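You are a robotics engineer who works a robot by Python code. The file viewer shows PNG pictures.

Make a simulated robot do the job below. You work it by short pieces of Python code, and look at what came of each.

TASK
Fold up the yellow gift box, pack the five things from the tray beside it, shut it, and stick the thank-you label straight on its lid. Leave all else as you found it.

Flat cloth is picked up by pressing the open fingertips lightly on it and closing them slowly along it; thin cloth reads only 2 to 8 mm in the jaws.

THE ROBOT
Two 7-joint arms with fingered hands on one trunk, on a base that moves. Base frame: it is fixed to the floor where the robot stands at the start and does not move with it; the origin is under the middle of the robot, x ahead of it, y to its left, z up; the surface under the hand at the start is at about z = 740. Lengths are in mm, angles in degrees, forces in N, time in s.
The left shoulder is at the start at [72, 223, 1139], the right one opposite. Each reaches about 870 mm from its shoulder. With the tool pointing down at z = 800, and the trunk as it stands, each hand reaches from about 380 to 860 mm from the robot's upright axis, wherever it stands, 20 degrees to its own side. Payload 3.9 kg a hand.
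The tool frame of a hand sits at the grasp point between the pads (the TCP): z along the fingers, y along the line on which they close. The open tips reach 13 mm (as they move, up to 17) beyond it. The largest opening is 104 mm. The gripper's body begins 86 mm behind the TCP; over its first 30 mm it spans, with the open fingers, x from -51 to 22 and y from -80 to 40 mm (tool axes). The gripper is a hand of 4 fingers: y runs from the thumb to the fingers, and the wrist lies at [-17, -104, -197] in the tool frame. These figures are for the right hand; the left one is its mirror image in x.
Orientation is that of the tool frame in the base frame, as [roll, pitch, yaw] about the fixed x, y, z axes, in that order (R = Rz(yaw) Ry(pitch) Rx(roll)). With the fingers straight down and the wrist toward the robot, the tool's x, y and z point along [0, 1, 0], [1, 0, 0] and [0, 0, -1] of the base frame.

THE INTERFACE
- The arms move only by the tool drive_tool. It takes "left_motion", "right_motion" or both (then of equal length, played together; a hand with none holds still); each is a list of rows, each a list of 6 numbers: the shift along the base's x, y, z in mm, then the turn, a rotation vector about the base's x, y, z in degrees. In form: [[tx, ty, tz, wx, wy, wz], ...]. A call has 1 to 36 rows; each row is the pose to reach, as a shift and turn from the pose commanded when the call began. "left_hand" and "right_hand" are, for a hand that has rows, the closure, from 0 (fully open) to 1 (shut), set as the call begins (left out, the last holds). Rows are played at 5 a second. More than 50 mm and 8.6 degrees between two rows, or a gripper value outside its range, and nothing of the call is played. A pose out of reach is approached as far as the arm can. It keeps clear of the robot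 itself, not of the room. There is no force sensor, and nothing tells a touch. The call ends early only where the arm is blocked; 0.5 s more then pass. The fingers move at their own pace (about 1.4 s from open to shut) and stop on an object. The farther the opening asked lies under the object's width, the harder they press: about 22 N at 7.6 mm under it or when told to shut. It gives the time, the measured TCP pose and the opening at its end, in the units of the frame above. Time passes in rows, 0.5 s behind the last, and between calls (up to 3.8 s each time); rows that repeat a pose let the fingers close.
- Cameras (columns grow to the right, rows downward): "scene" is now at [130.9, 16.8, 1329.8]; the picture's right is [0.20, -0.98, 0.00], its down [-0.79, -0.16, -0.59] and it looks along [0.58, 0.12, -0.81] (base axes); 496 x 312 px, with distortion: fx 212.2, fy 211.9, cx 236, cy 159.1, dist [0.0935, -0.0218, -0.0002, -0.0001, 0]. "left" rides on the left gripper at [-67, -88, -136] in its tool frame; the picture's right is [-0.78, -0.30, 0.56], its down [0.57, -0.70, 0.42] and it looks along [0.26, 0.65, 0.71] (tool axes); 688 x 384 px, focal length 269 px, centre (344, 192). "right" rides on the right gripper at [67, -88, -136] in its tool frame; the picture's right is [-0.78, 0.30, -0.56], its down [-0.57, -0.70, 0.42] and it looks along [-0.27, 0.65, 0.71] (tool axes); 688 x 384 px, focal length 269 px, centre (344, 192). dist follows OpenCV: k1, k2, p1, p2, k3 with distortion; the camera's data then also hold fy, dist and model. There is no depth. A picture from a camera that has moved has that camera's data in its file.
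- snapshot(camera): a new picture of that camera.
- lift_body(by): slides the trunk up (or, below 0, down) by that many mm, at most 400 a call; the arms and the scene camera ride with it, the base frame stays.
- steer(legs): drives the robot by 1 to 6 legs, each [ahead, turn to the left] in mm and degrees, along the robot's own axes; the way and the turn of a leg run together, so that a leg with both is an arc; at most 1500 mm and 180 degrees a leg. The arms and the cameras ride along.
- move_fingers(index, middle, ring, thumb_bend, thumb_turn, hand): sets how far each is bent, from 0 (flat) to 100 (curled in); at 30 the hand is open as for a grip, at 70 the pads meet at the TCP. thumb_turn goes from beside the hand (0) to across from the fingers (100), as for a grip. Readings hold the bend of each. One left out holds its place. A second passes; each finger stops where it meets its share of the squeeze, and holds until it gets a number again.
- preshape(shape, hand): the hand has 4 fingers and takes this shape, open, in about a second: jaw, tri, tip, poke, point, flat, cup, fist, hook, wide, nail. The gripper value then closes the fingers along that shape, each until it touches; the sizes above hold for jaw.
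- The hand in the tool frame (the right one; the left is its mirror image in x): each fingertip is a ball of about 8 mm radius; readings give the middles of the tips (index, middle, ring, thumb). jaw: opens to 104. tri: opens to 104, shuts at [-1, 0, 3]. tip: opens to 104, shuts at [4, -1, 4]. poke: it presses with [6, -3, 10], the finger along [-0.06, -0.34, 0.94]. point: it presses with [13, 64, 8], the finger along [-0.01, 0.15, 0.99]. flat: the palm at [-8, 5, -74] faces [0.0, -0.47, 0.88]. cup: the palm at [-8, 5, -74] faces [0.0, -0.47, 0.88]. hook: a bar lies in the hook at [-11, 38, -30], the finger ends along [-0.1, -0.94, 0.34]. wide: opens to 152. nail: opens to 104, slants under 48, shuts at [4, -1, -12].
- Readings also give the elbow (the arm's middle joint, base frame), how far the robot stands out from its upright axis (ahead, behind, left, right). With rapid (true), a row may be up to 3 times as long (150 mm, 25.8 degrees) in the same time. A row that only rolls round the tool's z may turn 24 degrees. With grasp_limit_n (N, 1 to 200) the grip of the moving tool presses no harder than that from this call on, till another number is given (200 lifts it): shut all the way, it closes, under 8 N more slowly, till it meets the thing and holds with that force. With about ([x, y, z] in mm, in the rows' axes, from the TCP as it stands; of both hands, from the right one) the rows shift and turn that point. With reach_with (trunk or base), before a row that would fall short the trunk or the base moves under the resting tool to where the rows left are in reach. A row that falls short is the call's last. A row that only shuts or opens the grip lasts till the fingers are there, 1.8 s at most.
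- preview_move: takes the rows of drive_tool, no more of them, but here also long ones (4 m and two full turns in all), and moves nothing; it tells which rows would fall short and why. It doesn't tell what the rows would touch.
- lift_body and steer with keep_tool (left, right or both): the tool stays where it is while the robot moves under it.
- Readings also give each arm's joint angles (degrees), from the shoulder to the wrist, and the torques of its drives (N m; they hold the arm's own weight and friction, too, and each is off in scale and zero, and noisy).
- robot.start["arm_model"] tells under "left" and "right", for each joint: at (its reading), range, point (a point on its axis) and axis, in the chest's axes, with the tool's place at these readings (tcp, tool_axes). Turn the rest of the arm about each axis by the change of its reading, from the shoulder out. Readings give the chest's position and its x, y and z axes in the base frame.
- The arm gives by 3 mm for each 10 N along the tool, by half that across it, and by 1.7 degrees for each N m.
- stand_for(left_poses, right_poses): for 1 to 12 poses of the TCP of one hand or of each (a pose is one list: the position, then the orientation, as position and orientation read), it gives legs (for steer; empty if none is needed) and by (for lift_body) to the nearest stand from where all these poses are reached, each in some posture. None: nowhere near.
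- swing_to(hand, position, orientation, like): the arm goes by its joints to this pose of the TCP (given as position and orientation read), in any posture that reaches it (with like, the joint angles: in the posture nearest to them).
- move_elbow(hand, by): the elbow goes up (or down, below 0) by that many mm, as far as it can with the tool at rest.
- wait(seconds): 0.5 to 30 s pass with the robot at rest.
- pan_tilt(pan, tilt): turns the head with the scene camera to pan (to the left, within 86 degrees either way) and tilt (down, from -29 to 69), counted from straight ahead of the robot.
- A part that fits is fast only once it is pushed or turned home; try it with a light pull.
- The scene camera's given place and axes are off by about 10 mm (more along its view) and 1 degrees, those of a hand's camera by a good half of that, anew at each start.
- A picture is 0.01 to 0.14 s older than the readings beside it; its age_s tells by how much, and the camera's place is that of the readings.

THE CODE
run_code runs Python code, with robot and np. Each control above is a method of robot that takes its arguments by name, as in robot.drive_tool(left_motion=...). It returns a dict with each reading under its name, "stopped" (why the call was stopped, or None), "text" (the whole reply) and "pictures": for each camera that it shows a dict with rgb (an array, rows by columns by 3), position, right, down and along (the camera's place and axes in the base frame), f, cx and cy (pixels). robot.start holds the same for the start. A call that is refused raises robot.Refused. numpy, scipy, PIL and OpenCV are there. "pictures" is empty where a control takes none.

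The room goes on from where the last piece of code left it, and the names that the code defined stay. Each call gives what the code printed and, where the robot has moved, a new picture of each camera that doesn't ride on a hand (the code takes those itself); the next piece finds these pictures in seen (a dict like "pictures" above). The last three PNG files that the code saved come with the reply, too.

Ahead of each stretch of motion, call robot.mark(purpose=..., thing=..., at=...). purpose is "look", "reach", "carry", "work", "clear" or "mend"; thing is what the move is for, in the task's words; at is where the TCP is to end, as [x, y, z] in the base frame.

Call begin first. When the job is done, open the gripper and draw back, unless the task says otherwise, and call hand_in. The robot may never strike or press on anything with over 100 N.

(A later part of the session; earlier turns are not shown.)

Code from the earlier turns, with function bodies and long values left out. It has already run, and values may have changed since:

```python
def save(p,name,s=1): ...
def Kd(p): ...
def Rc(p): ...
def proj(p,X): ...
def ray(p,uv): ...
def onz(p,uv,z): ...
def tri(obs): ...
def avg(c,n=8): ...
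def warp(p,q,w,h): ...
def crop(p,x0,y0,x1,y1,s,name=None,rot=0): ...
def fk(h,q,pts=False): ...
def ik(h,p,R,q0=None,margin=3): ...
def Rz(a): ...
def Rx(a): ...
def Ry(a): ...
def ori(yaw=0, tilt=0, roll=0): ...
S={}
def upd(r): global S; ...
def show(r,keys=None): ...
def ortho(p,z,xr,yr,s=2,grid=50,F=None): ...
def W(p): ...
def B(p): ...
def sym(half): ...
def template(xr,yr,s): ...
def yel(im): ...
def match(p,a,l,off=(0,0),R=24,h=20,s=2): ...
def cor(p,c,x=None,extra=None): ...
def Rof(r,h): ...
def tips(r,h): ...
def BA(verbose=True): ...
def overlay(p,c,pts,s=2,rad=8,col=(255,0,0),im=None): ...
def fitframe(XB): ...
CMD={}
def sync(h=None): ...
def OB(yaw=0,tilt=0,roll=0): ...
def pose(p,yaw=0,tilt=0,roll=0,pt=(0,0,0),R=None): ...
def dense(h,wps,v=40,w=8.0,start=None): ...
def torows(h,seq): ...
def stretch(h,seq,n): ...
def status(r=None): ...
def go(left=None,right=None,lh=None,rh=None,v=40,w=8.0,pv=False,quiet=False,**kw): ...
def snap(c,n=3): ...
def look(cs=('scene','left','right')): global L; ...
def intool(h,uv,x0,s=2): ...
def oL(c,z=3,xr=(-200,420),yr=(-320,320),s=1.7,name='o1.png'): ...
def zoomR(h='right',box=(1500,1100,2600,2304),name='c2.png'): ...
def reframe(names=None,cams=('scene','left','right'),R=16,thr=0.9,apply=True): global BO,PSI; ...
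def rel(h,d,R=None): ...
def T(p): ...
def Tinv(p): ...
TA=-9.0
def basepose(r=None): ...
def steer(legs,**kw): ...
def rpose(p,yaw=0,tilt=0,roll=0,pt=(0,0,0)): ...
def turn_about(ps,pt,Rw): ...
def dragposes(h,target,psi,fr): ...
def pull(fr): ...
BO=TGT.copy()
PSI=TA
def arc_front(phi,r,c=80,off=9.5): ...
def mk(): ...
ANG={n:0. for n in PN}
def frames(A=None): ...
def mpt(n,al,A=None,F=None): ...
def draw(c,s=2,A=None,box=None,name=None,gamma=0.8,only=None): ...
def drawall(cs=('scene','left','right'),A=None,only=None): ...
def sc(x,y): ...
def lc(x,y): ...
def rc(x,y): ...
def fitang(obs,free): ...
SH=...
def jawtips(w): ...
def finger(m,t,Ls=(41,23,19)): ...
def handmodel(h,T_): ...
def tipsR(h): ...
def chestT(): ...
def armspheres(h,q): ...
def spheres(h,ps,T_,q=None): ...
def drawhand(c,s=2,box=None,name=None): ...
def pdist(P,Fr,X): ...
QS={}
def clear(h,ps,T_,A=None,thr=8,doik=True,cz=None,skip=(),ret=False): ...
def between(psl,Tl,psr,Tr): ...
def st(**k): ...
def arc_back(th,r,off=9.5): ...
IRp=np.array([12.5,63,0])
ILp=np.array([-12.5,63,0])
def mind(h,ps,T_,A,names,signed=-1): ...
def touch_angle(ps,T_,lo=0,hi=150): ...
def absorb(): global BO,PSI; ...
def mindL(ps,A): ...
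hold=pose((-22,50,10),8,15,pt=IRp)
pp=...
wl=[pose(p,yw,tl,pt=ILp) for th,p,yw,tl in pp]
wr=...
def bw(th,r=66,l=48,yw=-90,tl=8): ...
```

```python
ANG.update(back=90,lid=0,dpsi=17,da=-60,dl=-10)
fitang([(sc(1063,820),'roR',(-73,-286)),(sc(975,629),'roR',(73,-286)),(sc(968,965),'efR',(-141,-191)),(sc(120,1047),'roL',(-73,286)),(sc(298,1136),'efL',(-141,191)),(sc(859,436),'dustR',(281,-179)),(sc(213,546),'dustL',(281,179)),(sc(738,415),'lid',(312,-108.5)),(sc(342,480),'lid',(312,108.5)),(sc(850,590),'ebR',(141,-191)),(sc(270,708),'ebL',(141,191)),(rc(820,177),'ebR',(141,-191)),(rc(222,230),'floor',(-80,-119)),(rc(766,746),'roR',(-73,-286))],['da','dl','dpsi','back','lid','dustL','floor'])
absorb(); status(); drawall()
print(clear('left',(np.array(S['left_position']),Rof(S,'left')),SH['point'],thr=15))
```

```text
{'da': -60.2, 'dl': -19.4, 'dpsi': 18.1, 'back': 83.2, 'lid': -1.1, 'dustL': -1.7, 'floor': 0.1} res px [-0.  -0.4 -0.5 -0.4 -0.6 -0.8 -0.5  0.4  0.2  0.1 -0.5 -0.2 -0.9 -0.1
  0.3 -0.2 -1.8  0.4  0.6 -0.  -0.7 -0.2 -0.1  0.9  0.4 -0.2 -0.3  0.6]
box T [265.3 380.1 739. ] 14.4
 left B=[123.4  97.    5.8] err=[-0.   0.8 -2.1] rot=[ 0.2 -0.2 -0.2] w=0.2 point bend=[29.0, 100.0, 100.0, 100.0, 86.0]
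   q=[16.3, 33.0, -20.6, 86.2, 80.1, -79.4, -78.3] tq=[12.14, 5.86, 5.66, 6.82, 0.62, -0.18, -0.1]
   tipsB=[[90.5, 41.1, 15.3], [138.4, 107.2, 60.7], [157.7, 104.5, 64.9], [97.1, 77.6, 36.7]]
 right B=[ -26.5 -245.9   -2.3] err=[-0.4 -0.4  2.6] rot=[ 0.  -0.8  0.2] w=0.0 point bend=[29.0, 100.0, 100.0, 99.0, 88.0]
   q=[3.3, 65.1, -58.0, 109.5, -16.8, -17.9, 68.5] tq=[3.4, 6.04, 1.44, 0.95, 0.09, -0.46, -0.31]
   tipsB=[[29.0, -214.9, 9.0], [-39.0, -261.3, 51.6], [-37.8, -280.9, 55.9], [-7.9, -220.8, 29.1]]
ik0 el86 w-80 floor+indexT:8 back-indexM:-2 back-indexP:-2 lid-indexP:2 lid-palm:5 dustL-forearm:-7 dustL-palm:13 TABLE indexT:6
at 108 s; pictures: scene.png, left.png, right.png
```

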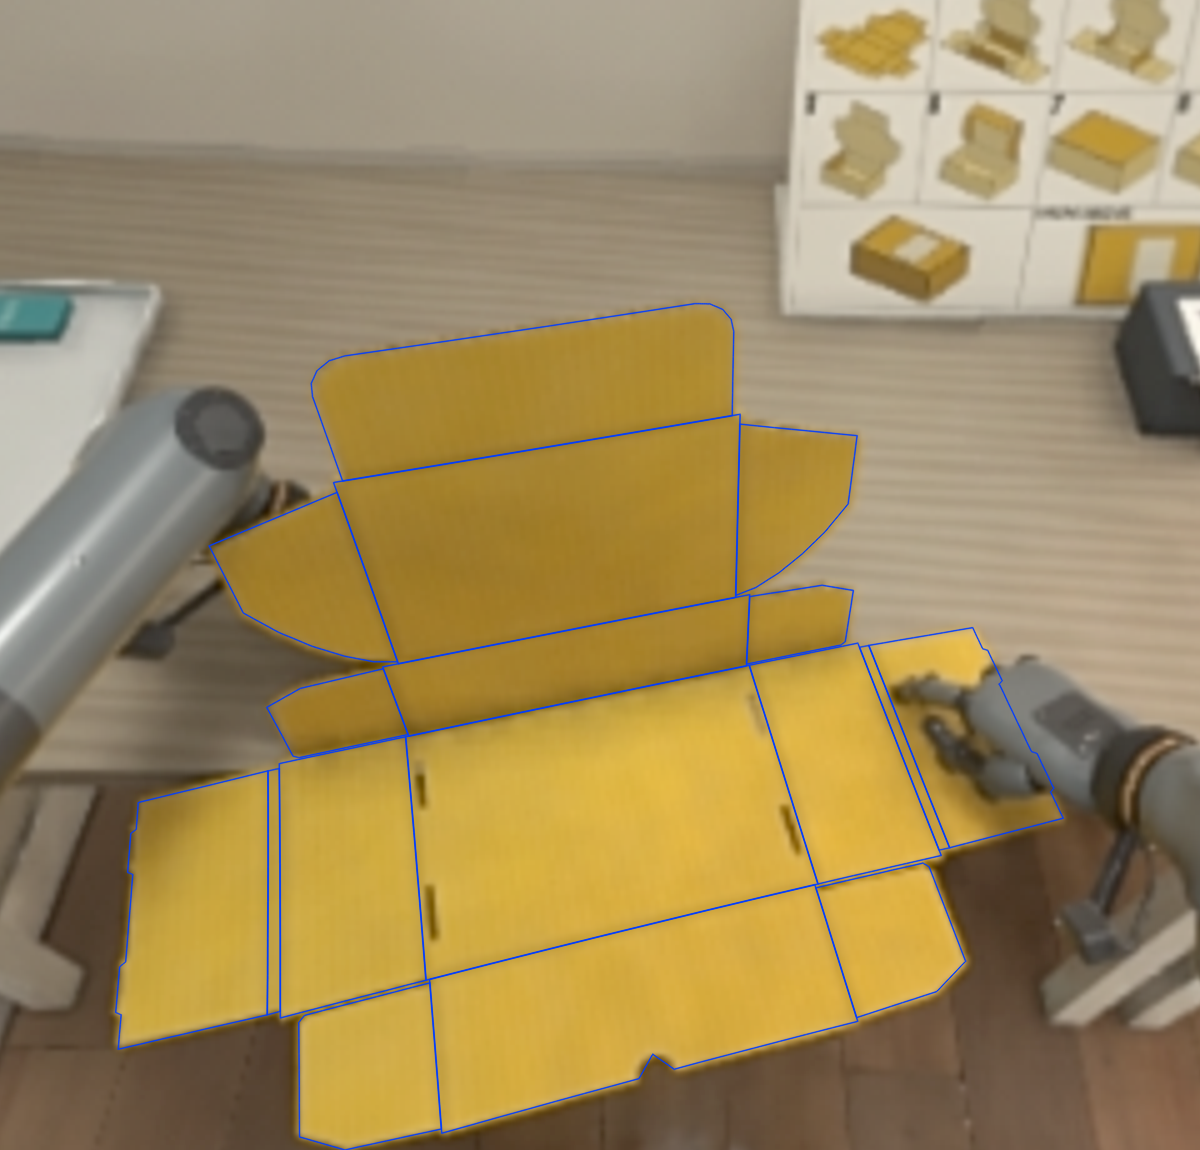

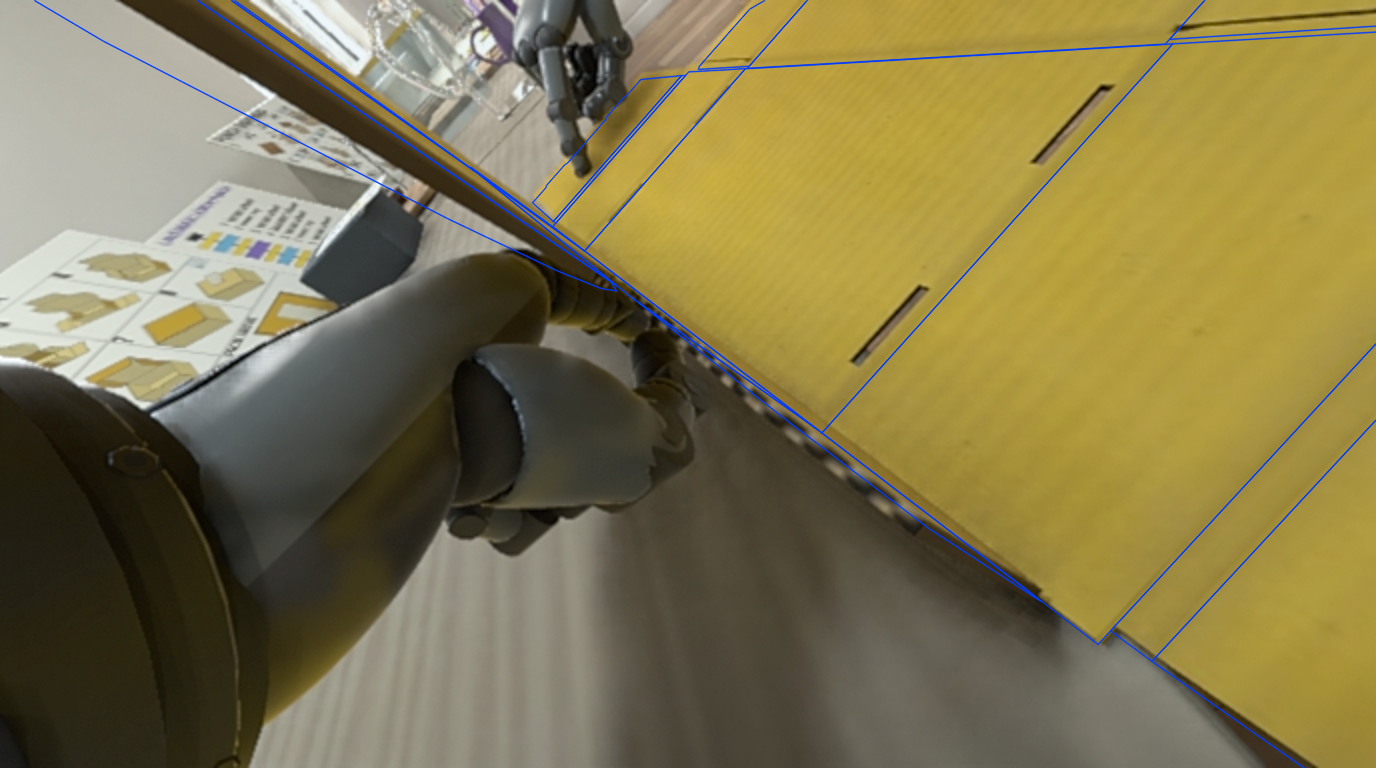

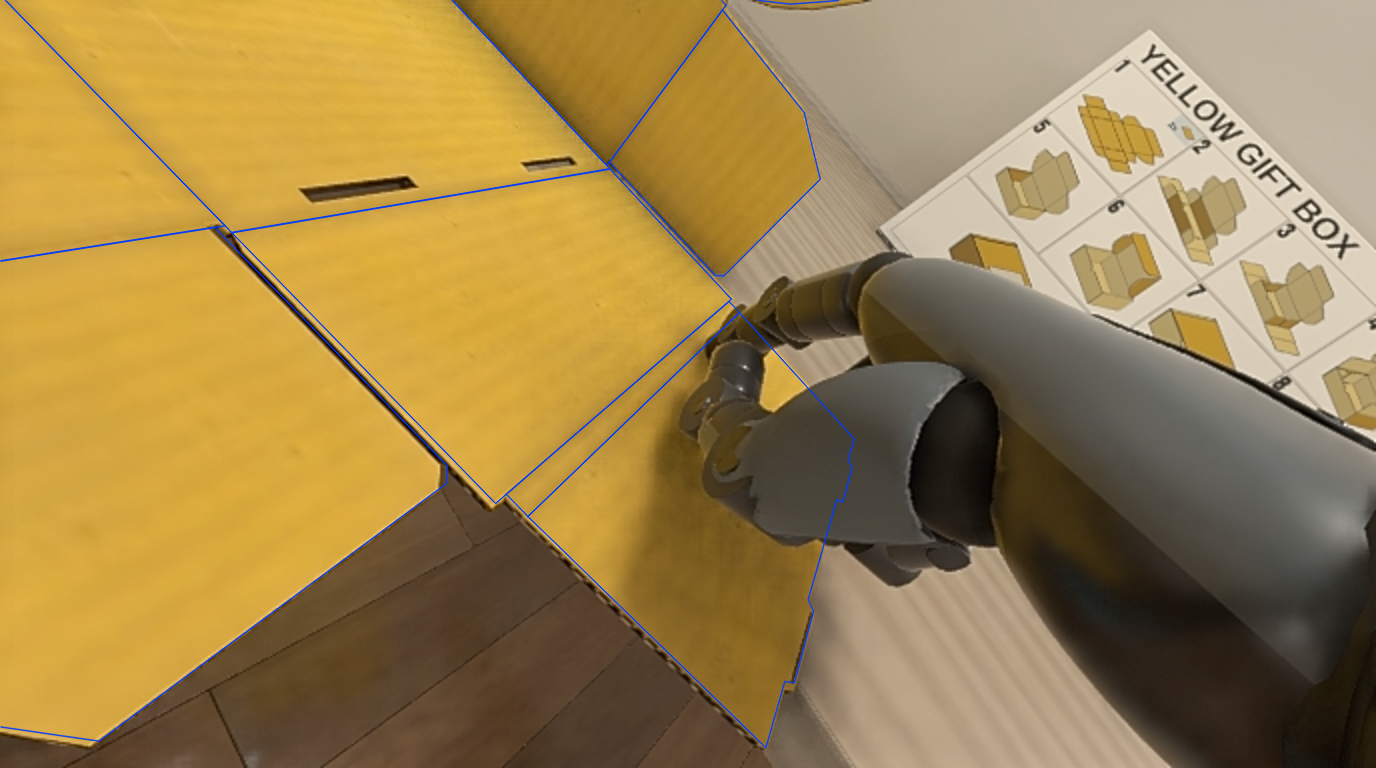

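```python
sync('left')
pp=[((104,60,24),-106,8),((122,120,40),-98,10),((135,200,60),-88,10),((110,265,70),-75,10),((20,285,70),-55,8),((-70,265,55),-35,5),((-100,245,25),-25,0)]
QS.clear()
for p,yw,tl in pp: print(p,clear('left',pose(p,yw,tl,pt=ILp),SH['point'],st(back=65),thr=10))
wl=[pose(p,yw,tl,pt=ILp) for p,yw,tl in pp]
r=go(left=wl,pv=True)
```

```text
(104, 60, 24) ik0 el86 w-80 back-indexM:-9 back+indexP:-9 lid+palm:-10 lid+indexP:-7 ebL-thumbB:3 ebL-thumbP:4 dustL+palm:-14 dustL-thumbB:-11
(122, 120, 40) ik0 el88 w-80 back-indexM:2 back-indexT:5 lid-indexM:9 ebL-indexM:1 ebL-thumbT:3 dustL+palm:-13 dustL-indexP:-11
(135, 200, 60) ik0 el90 w-80 
(110, 265, 70) ik0 el100 w-75 
(20, 285, 70) ik0 el126 w-65 
(-70, 265, 55) ik8 el141 w-51 
(-100, 245, 25) ik14 el141 w-60 
16 rows: left hand would fall short: row 16 (row 16: the arm would meet the robot's body; short by 17.0 mm and 4.0 degrees; another posture of the arm reaches the last pose; with reach_with the robot looks for a place from which the rows are in reach)
left fingertips at the last pose, as now bent (base frame): [[199.0, 568.0, 766.0], [140.0, 615.0, 821.0], [144.0, 633.0, 826.0], [165.0, 574.0, 792.0]]
at 108 s; pictures: scene
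```

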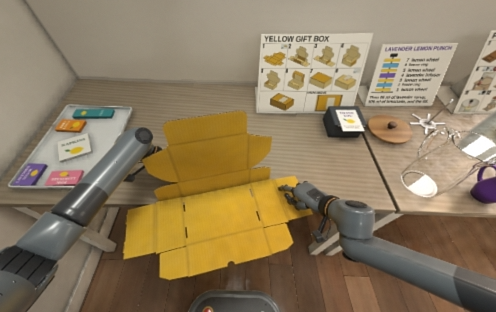

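```python
pp=[((104,60,24),-106,8),((122,120,40),-98,10),((135,200,60),-88,10),((105,255,70),-80,10),((35,235,65),-70,8),((35,130,45),-55,5),((52,95,24),-48,5)]
QS.clear()
for p,yw,tl in pp[3:]: print(p,clear('left',pose(p,yw,tl,pt=ILp),SH['point'],st(back=68),thr=10))
wl=[pose(p,yw,tl,pt=ILp) for p,yw,tl in pp]
r=go(left=wl,pv=True)
if 'every row' in r['text']:
    robot.mark(purpose='mend',thing='yellow gift box: push the blank back onto the table',at=wl[-1][0].round().tolist())
    go(left=wl,v=35)
    look(()); ANG.update(back=60,lid=-3); drawall()
```

```text
(105, 255, 70) ik0 el99 w-81 
(35, 235, 65) ik0 el120 w-72 
(35, 130, 45) ik0 el131 w-65 
(52, 95, 24) ik0 el127 w-60 
16 rows: every row is in reach
left fingertips at the last pose, as now bent (base frame): [[364.0, 433.0, 765.0], [325.0, 502.0, 814.0], [335.0, 518.0, 819.0], [334.0, 453.0, 788.0]]
t 111.4 rows 17 chest z 1218.2
 left B=[ 18.1 148.3  20.4] err=[-1.2 -1.7  1.9] rot=[-0.2  0.1  0.4] w=95.8 point bend=[30.0, 100.0, 100.0, 100.0, 86.0]
   q=[-29.1, 21.7, -14.4, 126.9, 28.2, -53.4, -21.9] tq=[1.86, 3.84, 3.15, 9.07, -0.29, 0.52, -0.14]
   tipsB=[[50.6, 93.2, 26.2], [18.4, 164.7, 75.8], [30.4, 180.1, 80.1], [23.2, 115.0, 50.1]]
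 right B=[ -26.5 -245.9   -2.5] err=[-0.4 -0.4  2.4] rot=[ 0.  -0.8  0.2] w=0.0 point bend=[29.0, 100.0, 100.0, 99.0, 88.0]
   q=[3.4, 65.1, -58.0, 109.5, -16.8, -18.0, 68.5] tq=[3.73, 5.96, 1.26, 0.97, 0.18, -0.57, -0.34]
   tipsB=[[29.0, -214.9, 8.8], [-39.0, -261.3, 51.4], [-37.8, -280.9, 55.7], [-7.9, -220.8, 28.9]]
at 111 s; pictures: scene, scene.png, left.png, right.png
```

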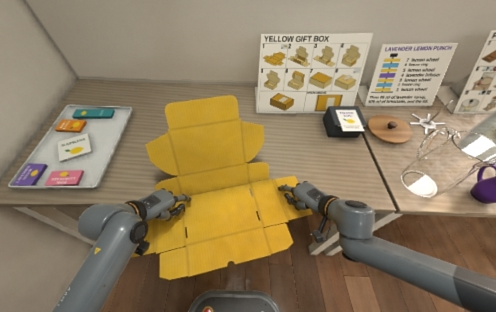

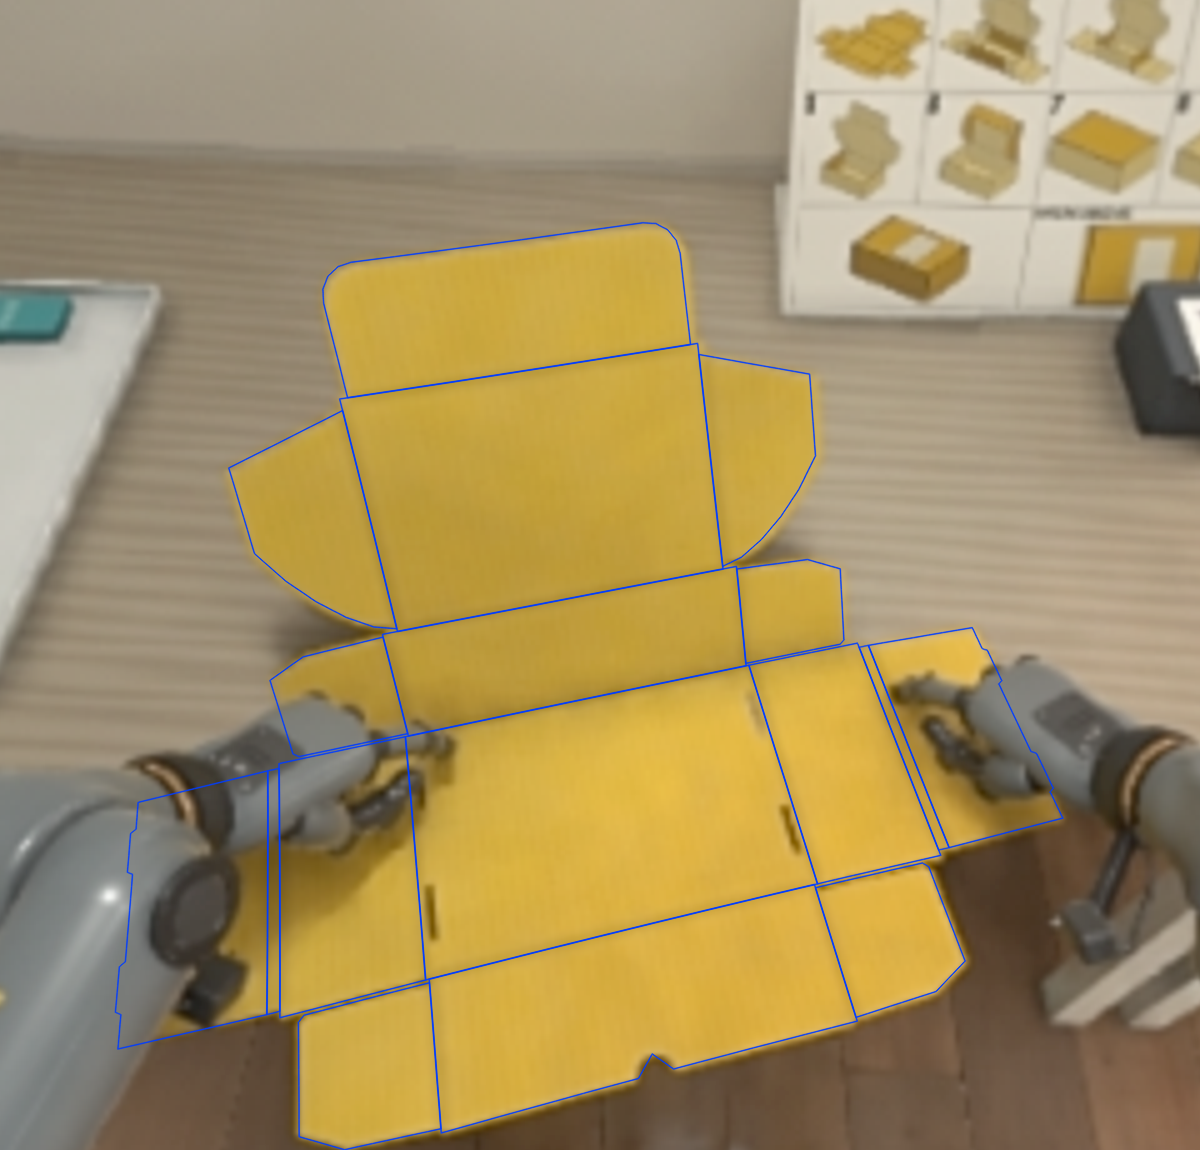

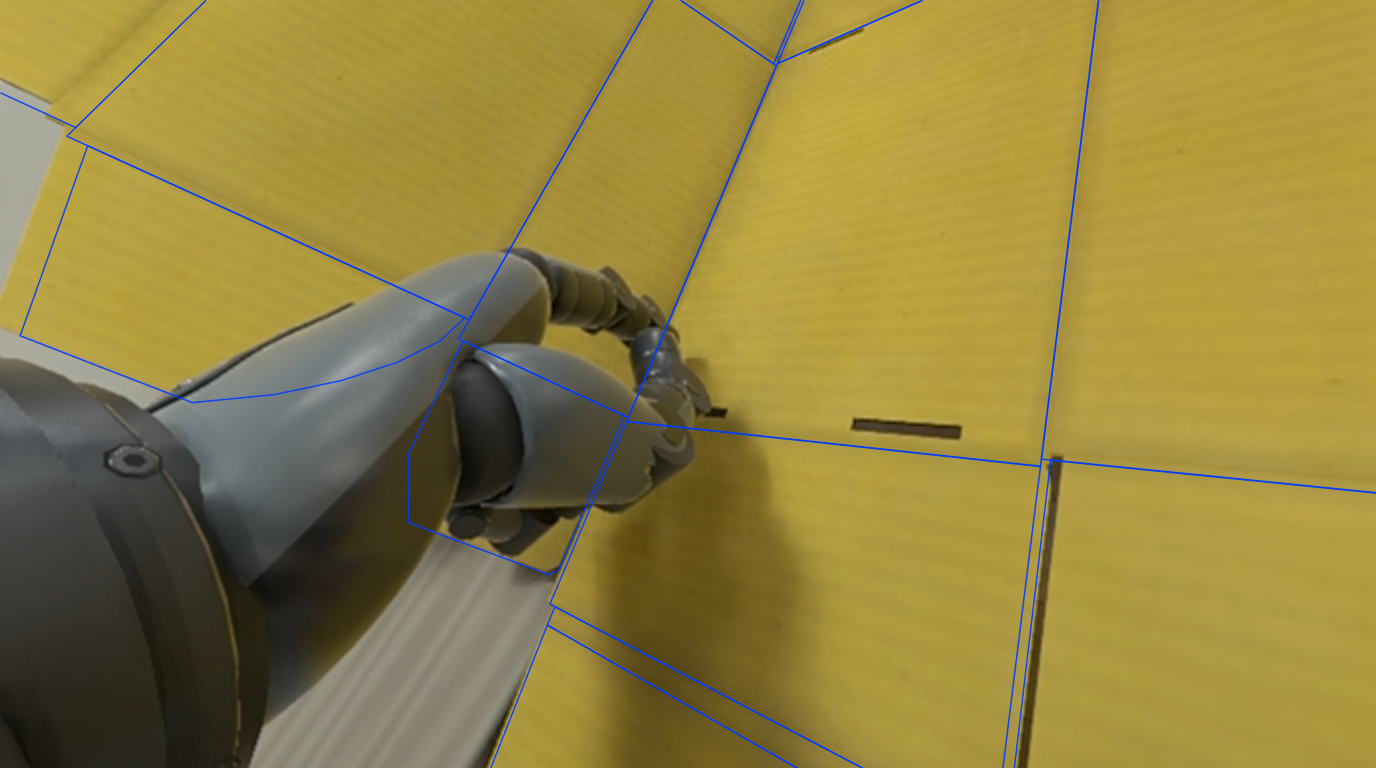

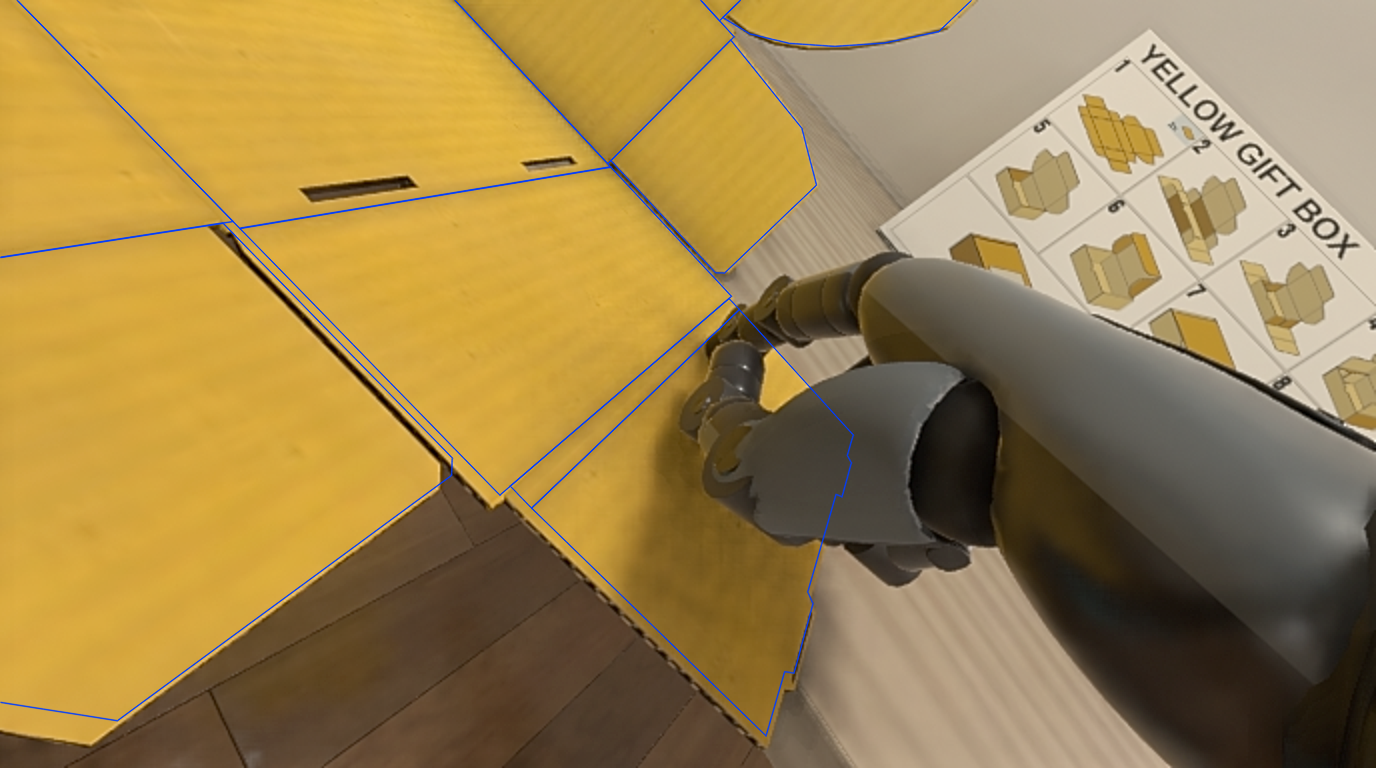

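```python
look(['scene','left','right'])
status()
print(BO,PSI,ANG)
drawall(['scene','left','right'])
```

```text
left B=[ 18.1 148.3  20.4] err=[-1.2 -1.7  1.9] rot=[-0.2  0.1  0.4] w=95.8 point bend=[30.0, 100.0, 100.0, 100.0, 86.0]
   q=[-29.1, 21.7, -14.4, 126.9, 28.2, -53.4, -21.9] tq=[1.86, 3.84, 3.15, 9.07, -0.29, 0.52, -0.14]
   tipsB=[[50.6, 93.2, 26.2], [18.4, 164.7, 75.8], [30.4, 180.1, 80.1], [23.2, 115.0, 50.1]]
 right B=[ -26.5 -245.9   -2.5] err=[-0.4 -0.4  2.4] rot=[ 0.  -0.8  0.2] w=0.0 point bend=[29.0, 100.0, 100.0, 99.0, 88.0]
   q=[3.4, 65.1, -58.0, 109.5, -16.8, -18.0, 68.5] tq=[3.73, 5.96, 1.26, 0.97, 0.18, -0.57, -0.34]
   tipsB=[[29.0, -214.9, 8.8], [-39.0, -261.3, 51.4], [-37.8, -280.9, 55.7], [-7.9, -220.8, 28.9]]
[321.5149306  333.91804116 739.        ] 5.419008459431311 {'floor': 0.06470877210850244, 'front': 0, 'back': 60, 'lid': -3, 'tuck': 0.0, 'efL': 0.0, 'ebL': 0.0, 'sideL': 0.0, 'brL': 0.0, 'roL': 0.0, 'dustL': -1.7299537081617535, 'efR': 0.0, 'ebR': 0.0, 'sideR': 0.0, 'brR': 0.0, 'roR': 0.0, 'dustR': 0.0, 'da': 0.0, 'dl': 0.0, 'dpsi': 0.0}
at 111 s; pictures: scene.png, left.png, right.png
```

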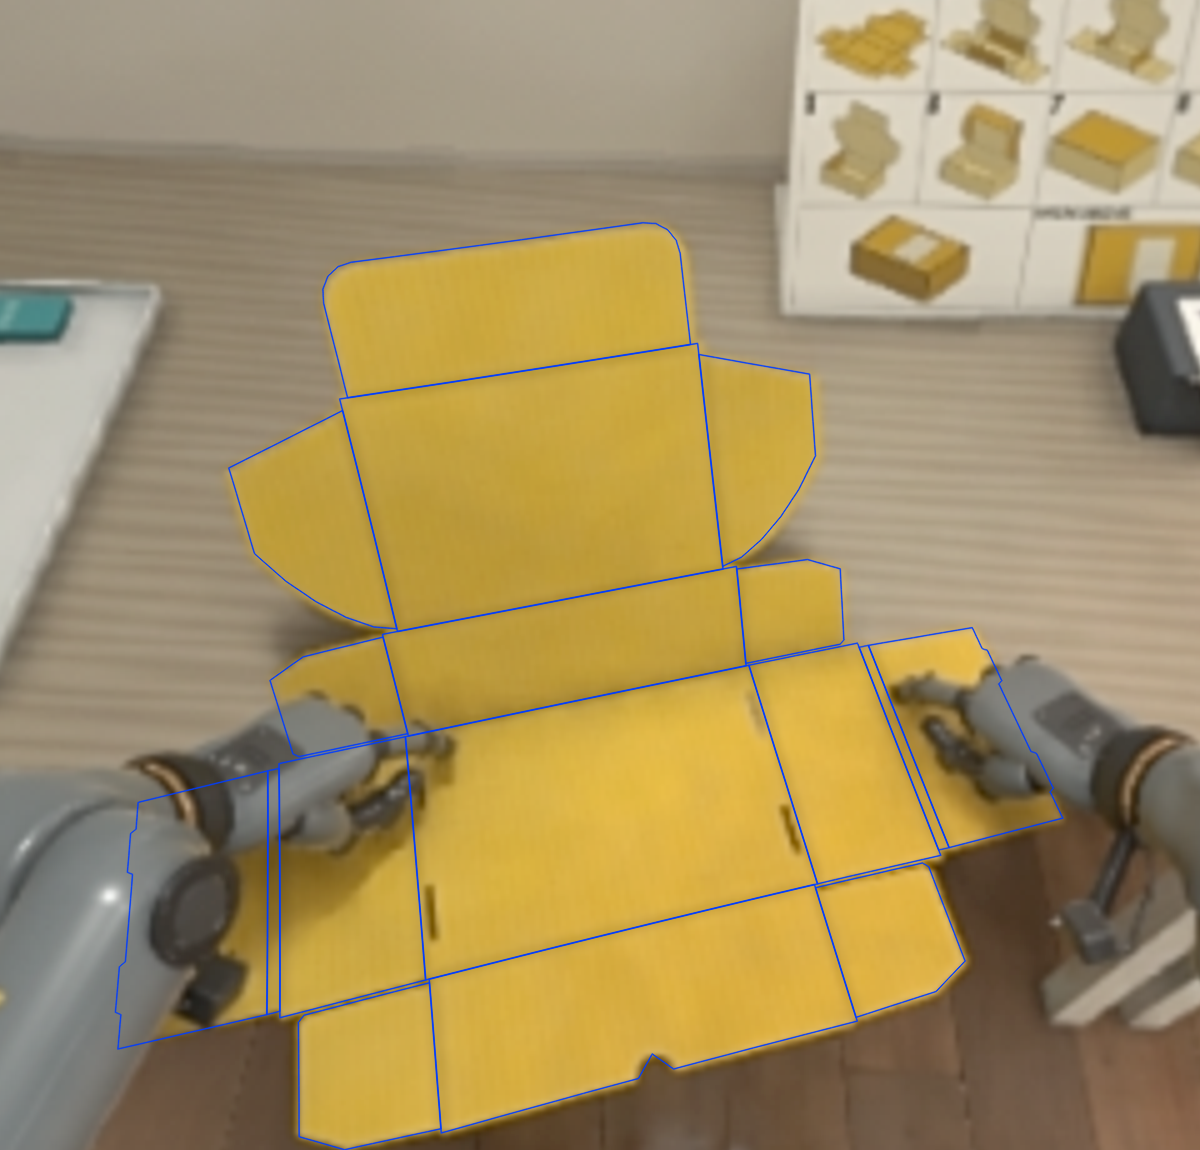

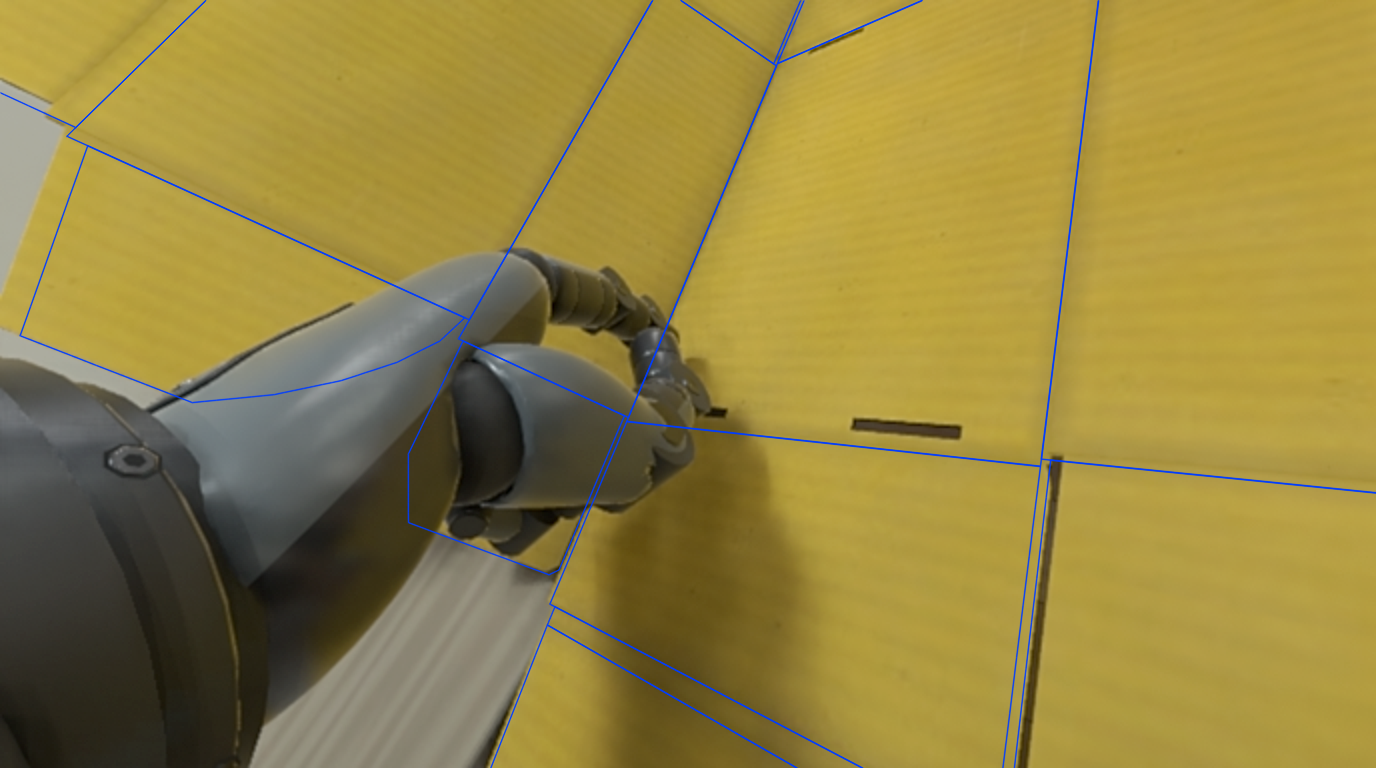

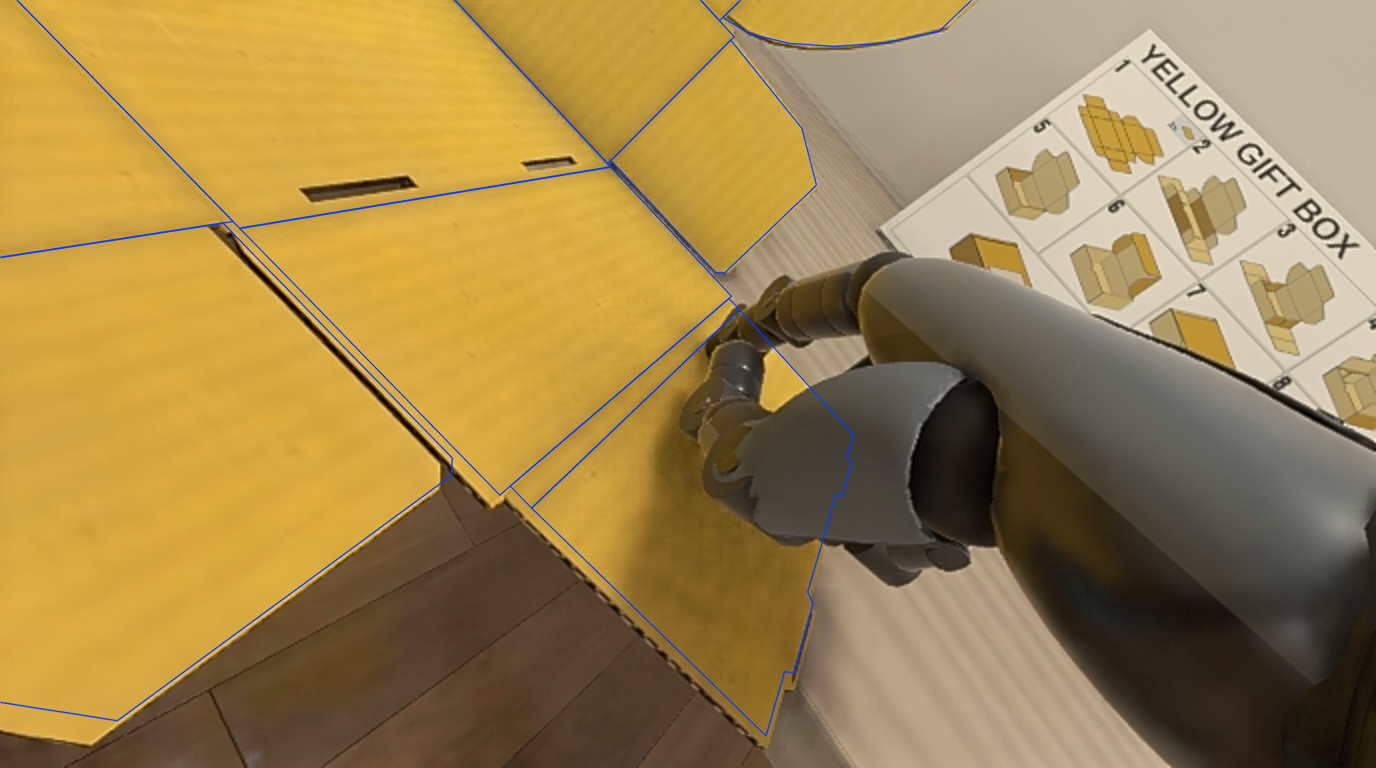

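```python
import inspect
piv=tips(S,'right')[0].copy()
p0=pose((62,95,14),-48,5,pt=ILp); p1=pose((75,95,12.5),-48,5,pt=ILp)
DPSI=-16
push=[turn_about(p1,piv,Rz(DPSI*f)) for f in (.25,.5,.75,1)]
print(clear('left',p0,SH['point']),'|',clear('left',p1,SH['point']))
newBO=piv+Rz(DPSI)@(BO-piv); print(T(newBO),PSI+DPSI-TA)
for l_ in(-290,-200,0,200,290):
    q=newBO+Rz(PSI+DPSI)@np.array([0,l_,0]); print(l_,'edge a',286-T(q)[0])
go(left=[p0,p1]+push,v=20,pv=True)
```

```text
ik0 el123 w-60 floor+indexT:3 TABLE indexT:6 | ik0 el122 w-60 floor+indexT:1 back+indexT:0 TABLE indexT:4
[323.87007021 394.80248257 739.        ] -1.5809915405686894
-290 edge a -29.868968368206197
-200 edge a -32.35206893867684
0 edge a -37.870070206389244
200 edge a -43.38807147410171
290 edge a -45.87117204457229
10 rows: every row is in reach
left fingertips at the last pose, as now bent (base frame): [[472.0, 419.0, 753.0], [454.0, 495.0, 802.0], [468.0, 508.0, 807.0], [449.0, 446.0, 777.0]]
at 111 s; pictures: scene
```

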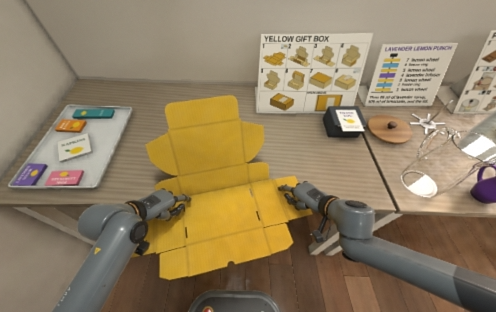

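```python
robot.mark(purpose='mend',thing='yellow gift box',at=list(map(float,push[-1][0])))
go(left=[p0,p1]+push,v=20)
BO=newBO; PSI+=DPSI
look([]); drawall(['scene','left','right'])
```

```text
t 113.8 rows 10 chest z 1220.1
 left B=[142.1 132.4   9. ] err=[-0.2  0.2  2. ] rot=[-0.2 -0.1 -0. ] w=0.0 point bend=[29.0, 100.0, 100.0, 100.0, 86.0]
   q=[-1.0, 30.0, -13.8, 103.0, 53.4, -58.4, -38.2] tq=[9.19, 6.35, 5.06, 7.58, -0.18, 0.46, -0.06]
   tipsB=[[157.7, 70.3, 14.9], [146.9, 148.0, 64.4], [162.7, 159.4, 68.8], [137.5, 98.9, 38.7]]
 right B=[ -26.2 -245.4   -2.5] err=[-0.2  0.1  2.4] rot=[ 0.  -0.7  0.2] w=0.0 point bend=[29.0, 100.0, 100.0, 99.0, 88.0]
   q=[3.5, 65.1, -58.2, 109.6, -16.6, -18.1, 68.5] tq=[3.45, 6.38, 1.49, 0.74, 0.13, -0.5, -0.32]
   tipsB=[[29.2, -214.4, 8.7], [-38.6, -260.8, 51.4], [-37.5, -280.4, 55.7], [-7.6, -220.3, 28.9]]
at 114 s; pictures: scene, scene.png, left.png, right.png
```

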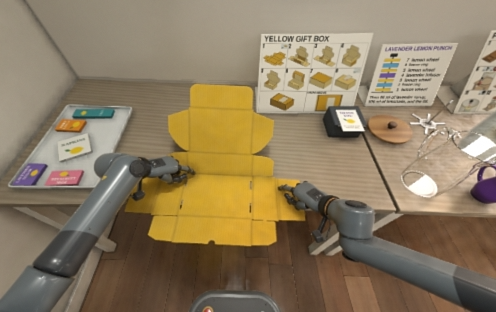

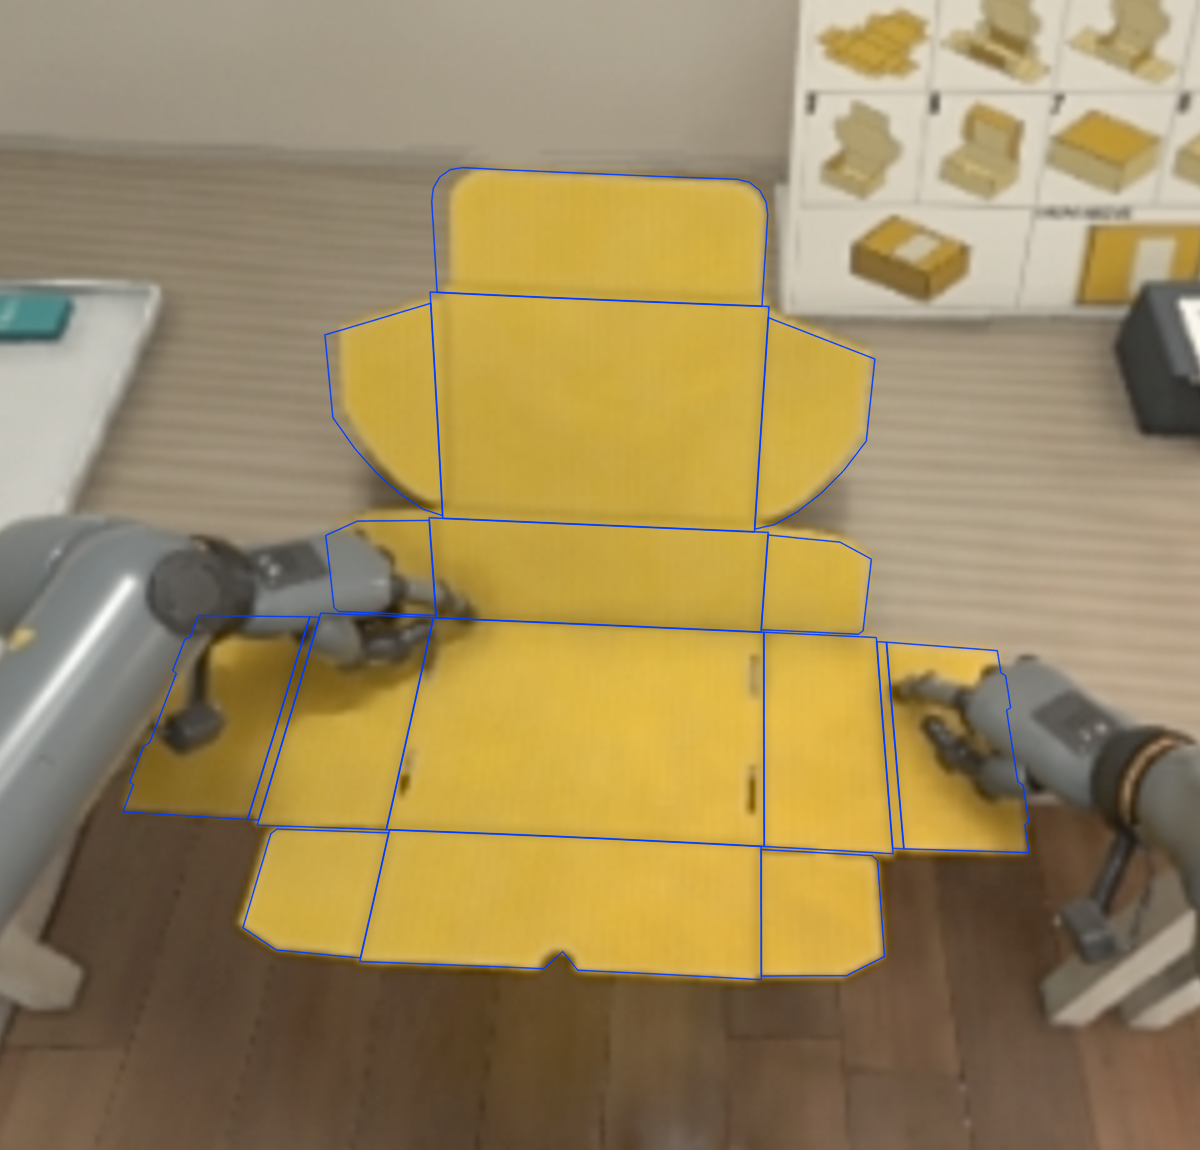

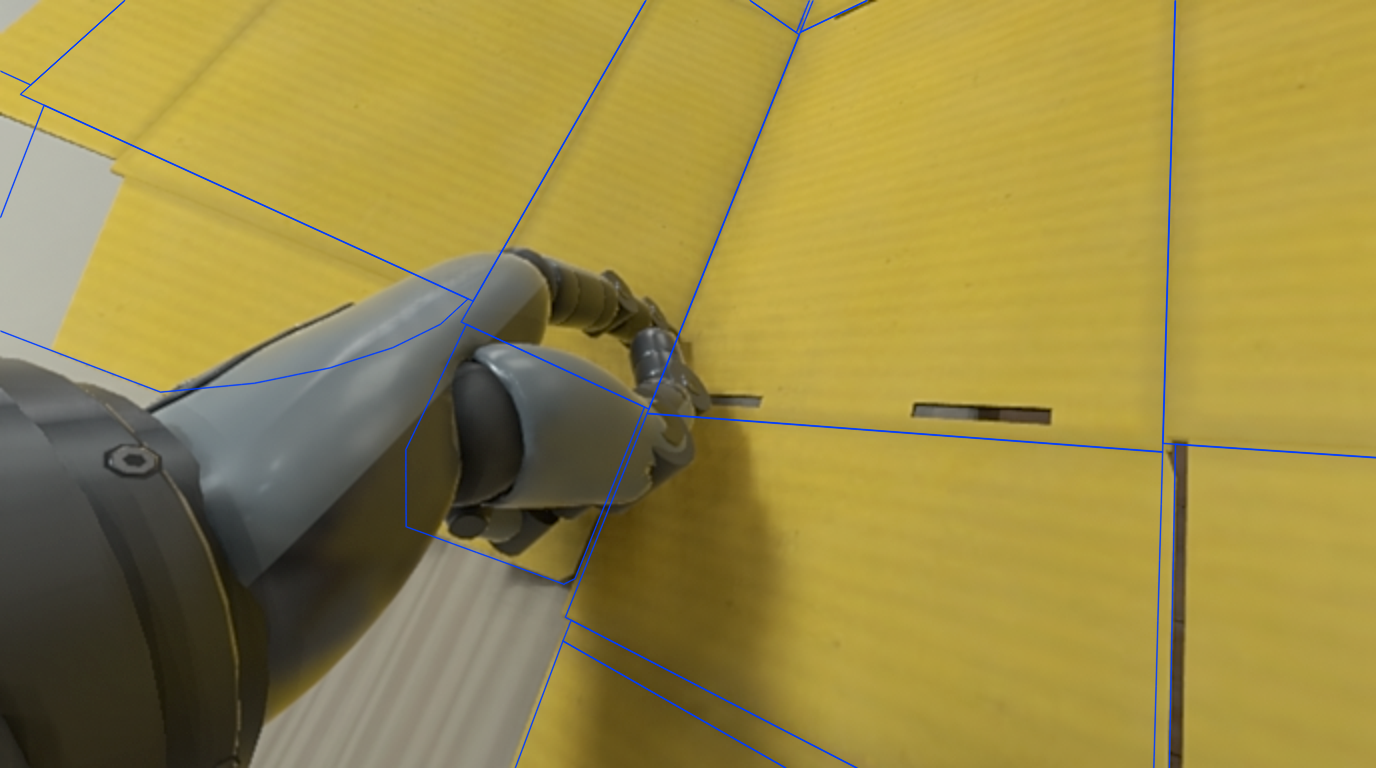

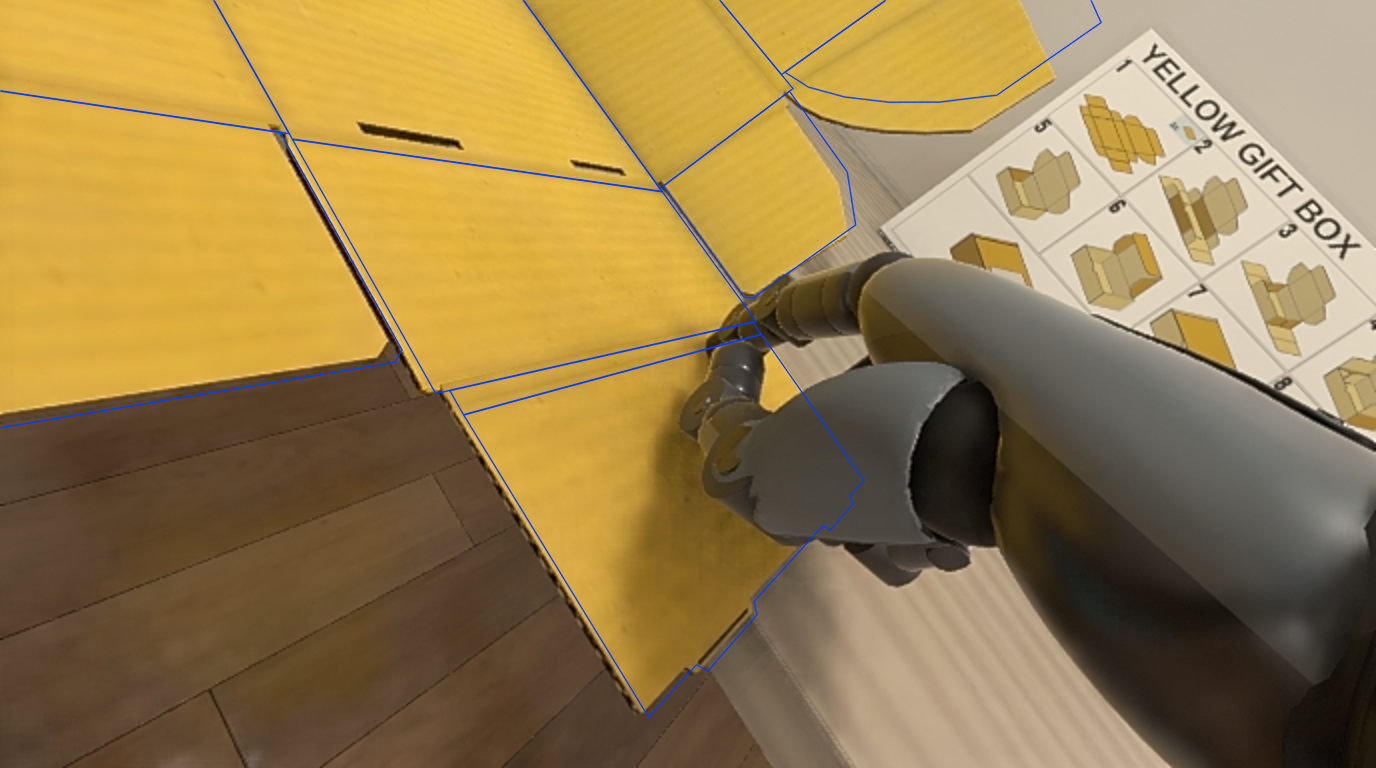

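```python
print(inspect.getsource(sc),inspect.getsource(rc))
obs=[(rc(651,716),'roR',(-73,-286)),(rc(425,392),'sideR',(-79,-201)),(rc(660,186),'floor',(79,-120)),(rc(787,97),'lid',(158,-108.5)),(rc(972,131),'dustR',(226,-179)),(rc(1055,77),'dustR',(281,-179)),(rc(846,236),'ebR',(141,-191)),
(lc(110,172),'back',(158,118)),(lc(1163,450),'floor',(-79,120)),(sc(343,334),'dustL',(281,179)),(sc(875,359),'dustR',(281,-179)),(sc(563,951),'front',(-148,0)),(sc(1028,853),'roR',(-73,-286))]
fitang(obs,['back','lid','da','dl','dpsi']); absorb(); drawall(['scene','left','right']); status()
```

```text
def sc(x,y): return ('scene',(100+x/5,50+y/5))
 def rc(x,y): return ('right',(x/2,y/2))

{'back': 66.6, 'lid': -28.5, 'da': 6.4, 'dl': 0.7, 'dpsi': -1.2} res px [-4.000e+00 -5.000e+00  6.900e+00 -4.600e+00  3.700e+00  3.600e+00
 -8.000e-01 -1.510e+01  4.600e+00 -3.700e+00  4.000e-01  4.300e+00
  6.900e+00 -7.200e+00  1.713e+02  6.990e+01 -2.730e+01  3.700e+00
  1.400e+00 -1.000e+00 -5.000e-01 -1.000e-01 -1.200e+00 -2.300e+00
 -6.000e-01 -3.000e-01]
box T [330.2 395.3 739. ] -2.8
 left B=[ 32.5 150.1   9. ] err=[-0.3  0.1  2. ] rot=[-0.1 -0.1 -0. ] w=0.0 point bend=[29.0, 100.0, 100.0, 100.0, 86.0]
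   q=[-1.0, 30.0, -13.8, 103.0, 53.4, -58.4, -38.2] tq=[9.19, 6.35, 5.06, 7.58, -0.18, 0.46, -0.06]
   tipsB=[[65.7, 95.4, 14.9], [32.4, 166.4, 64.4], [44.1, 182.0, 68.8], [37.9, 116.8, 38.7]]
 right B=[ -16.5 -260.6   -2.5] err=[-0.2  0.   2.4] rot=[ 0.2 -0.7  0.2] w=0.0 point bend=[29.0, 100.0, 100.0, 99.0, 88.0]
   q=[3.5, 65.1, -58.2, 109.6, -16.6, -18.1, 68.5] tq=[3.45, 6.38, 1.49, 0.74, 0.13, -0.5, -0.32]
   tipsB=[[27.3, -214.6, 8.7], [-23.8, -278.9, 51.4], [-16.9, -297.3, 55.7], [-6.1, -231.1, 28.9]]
at 114 s; pictures: scene.png, left.png, right.png
```

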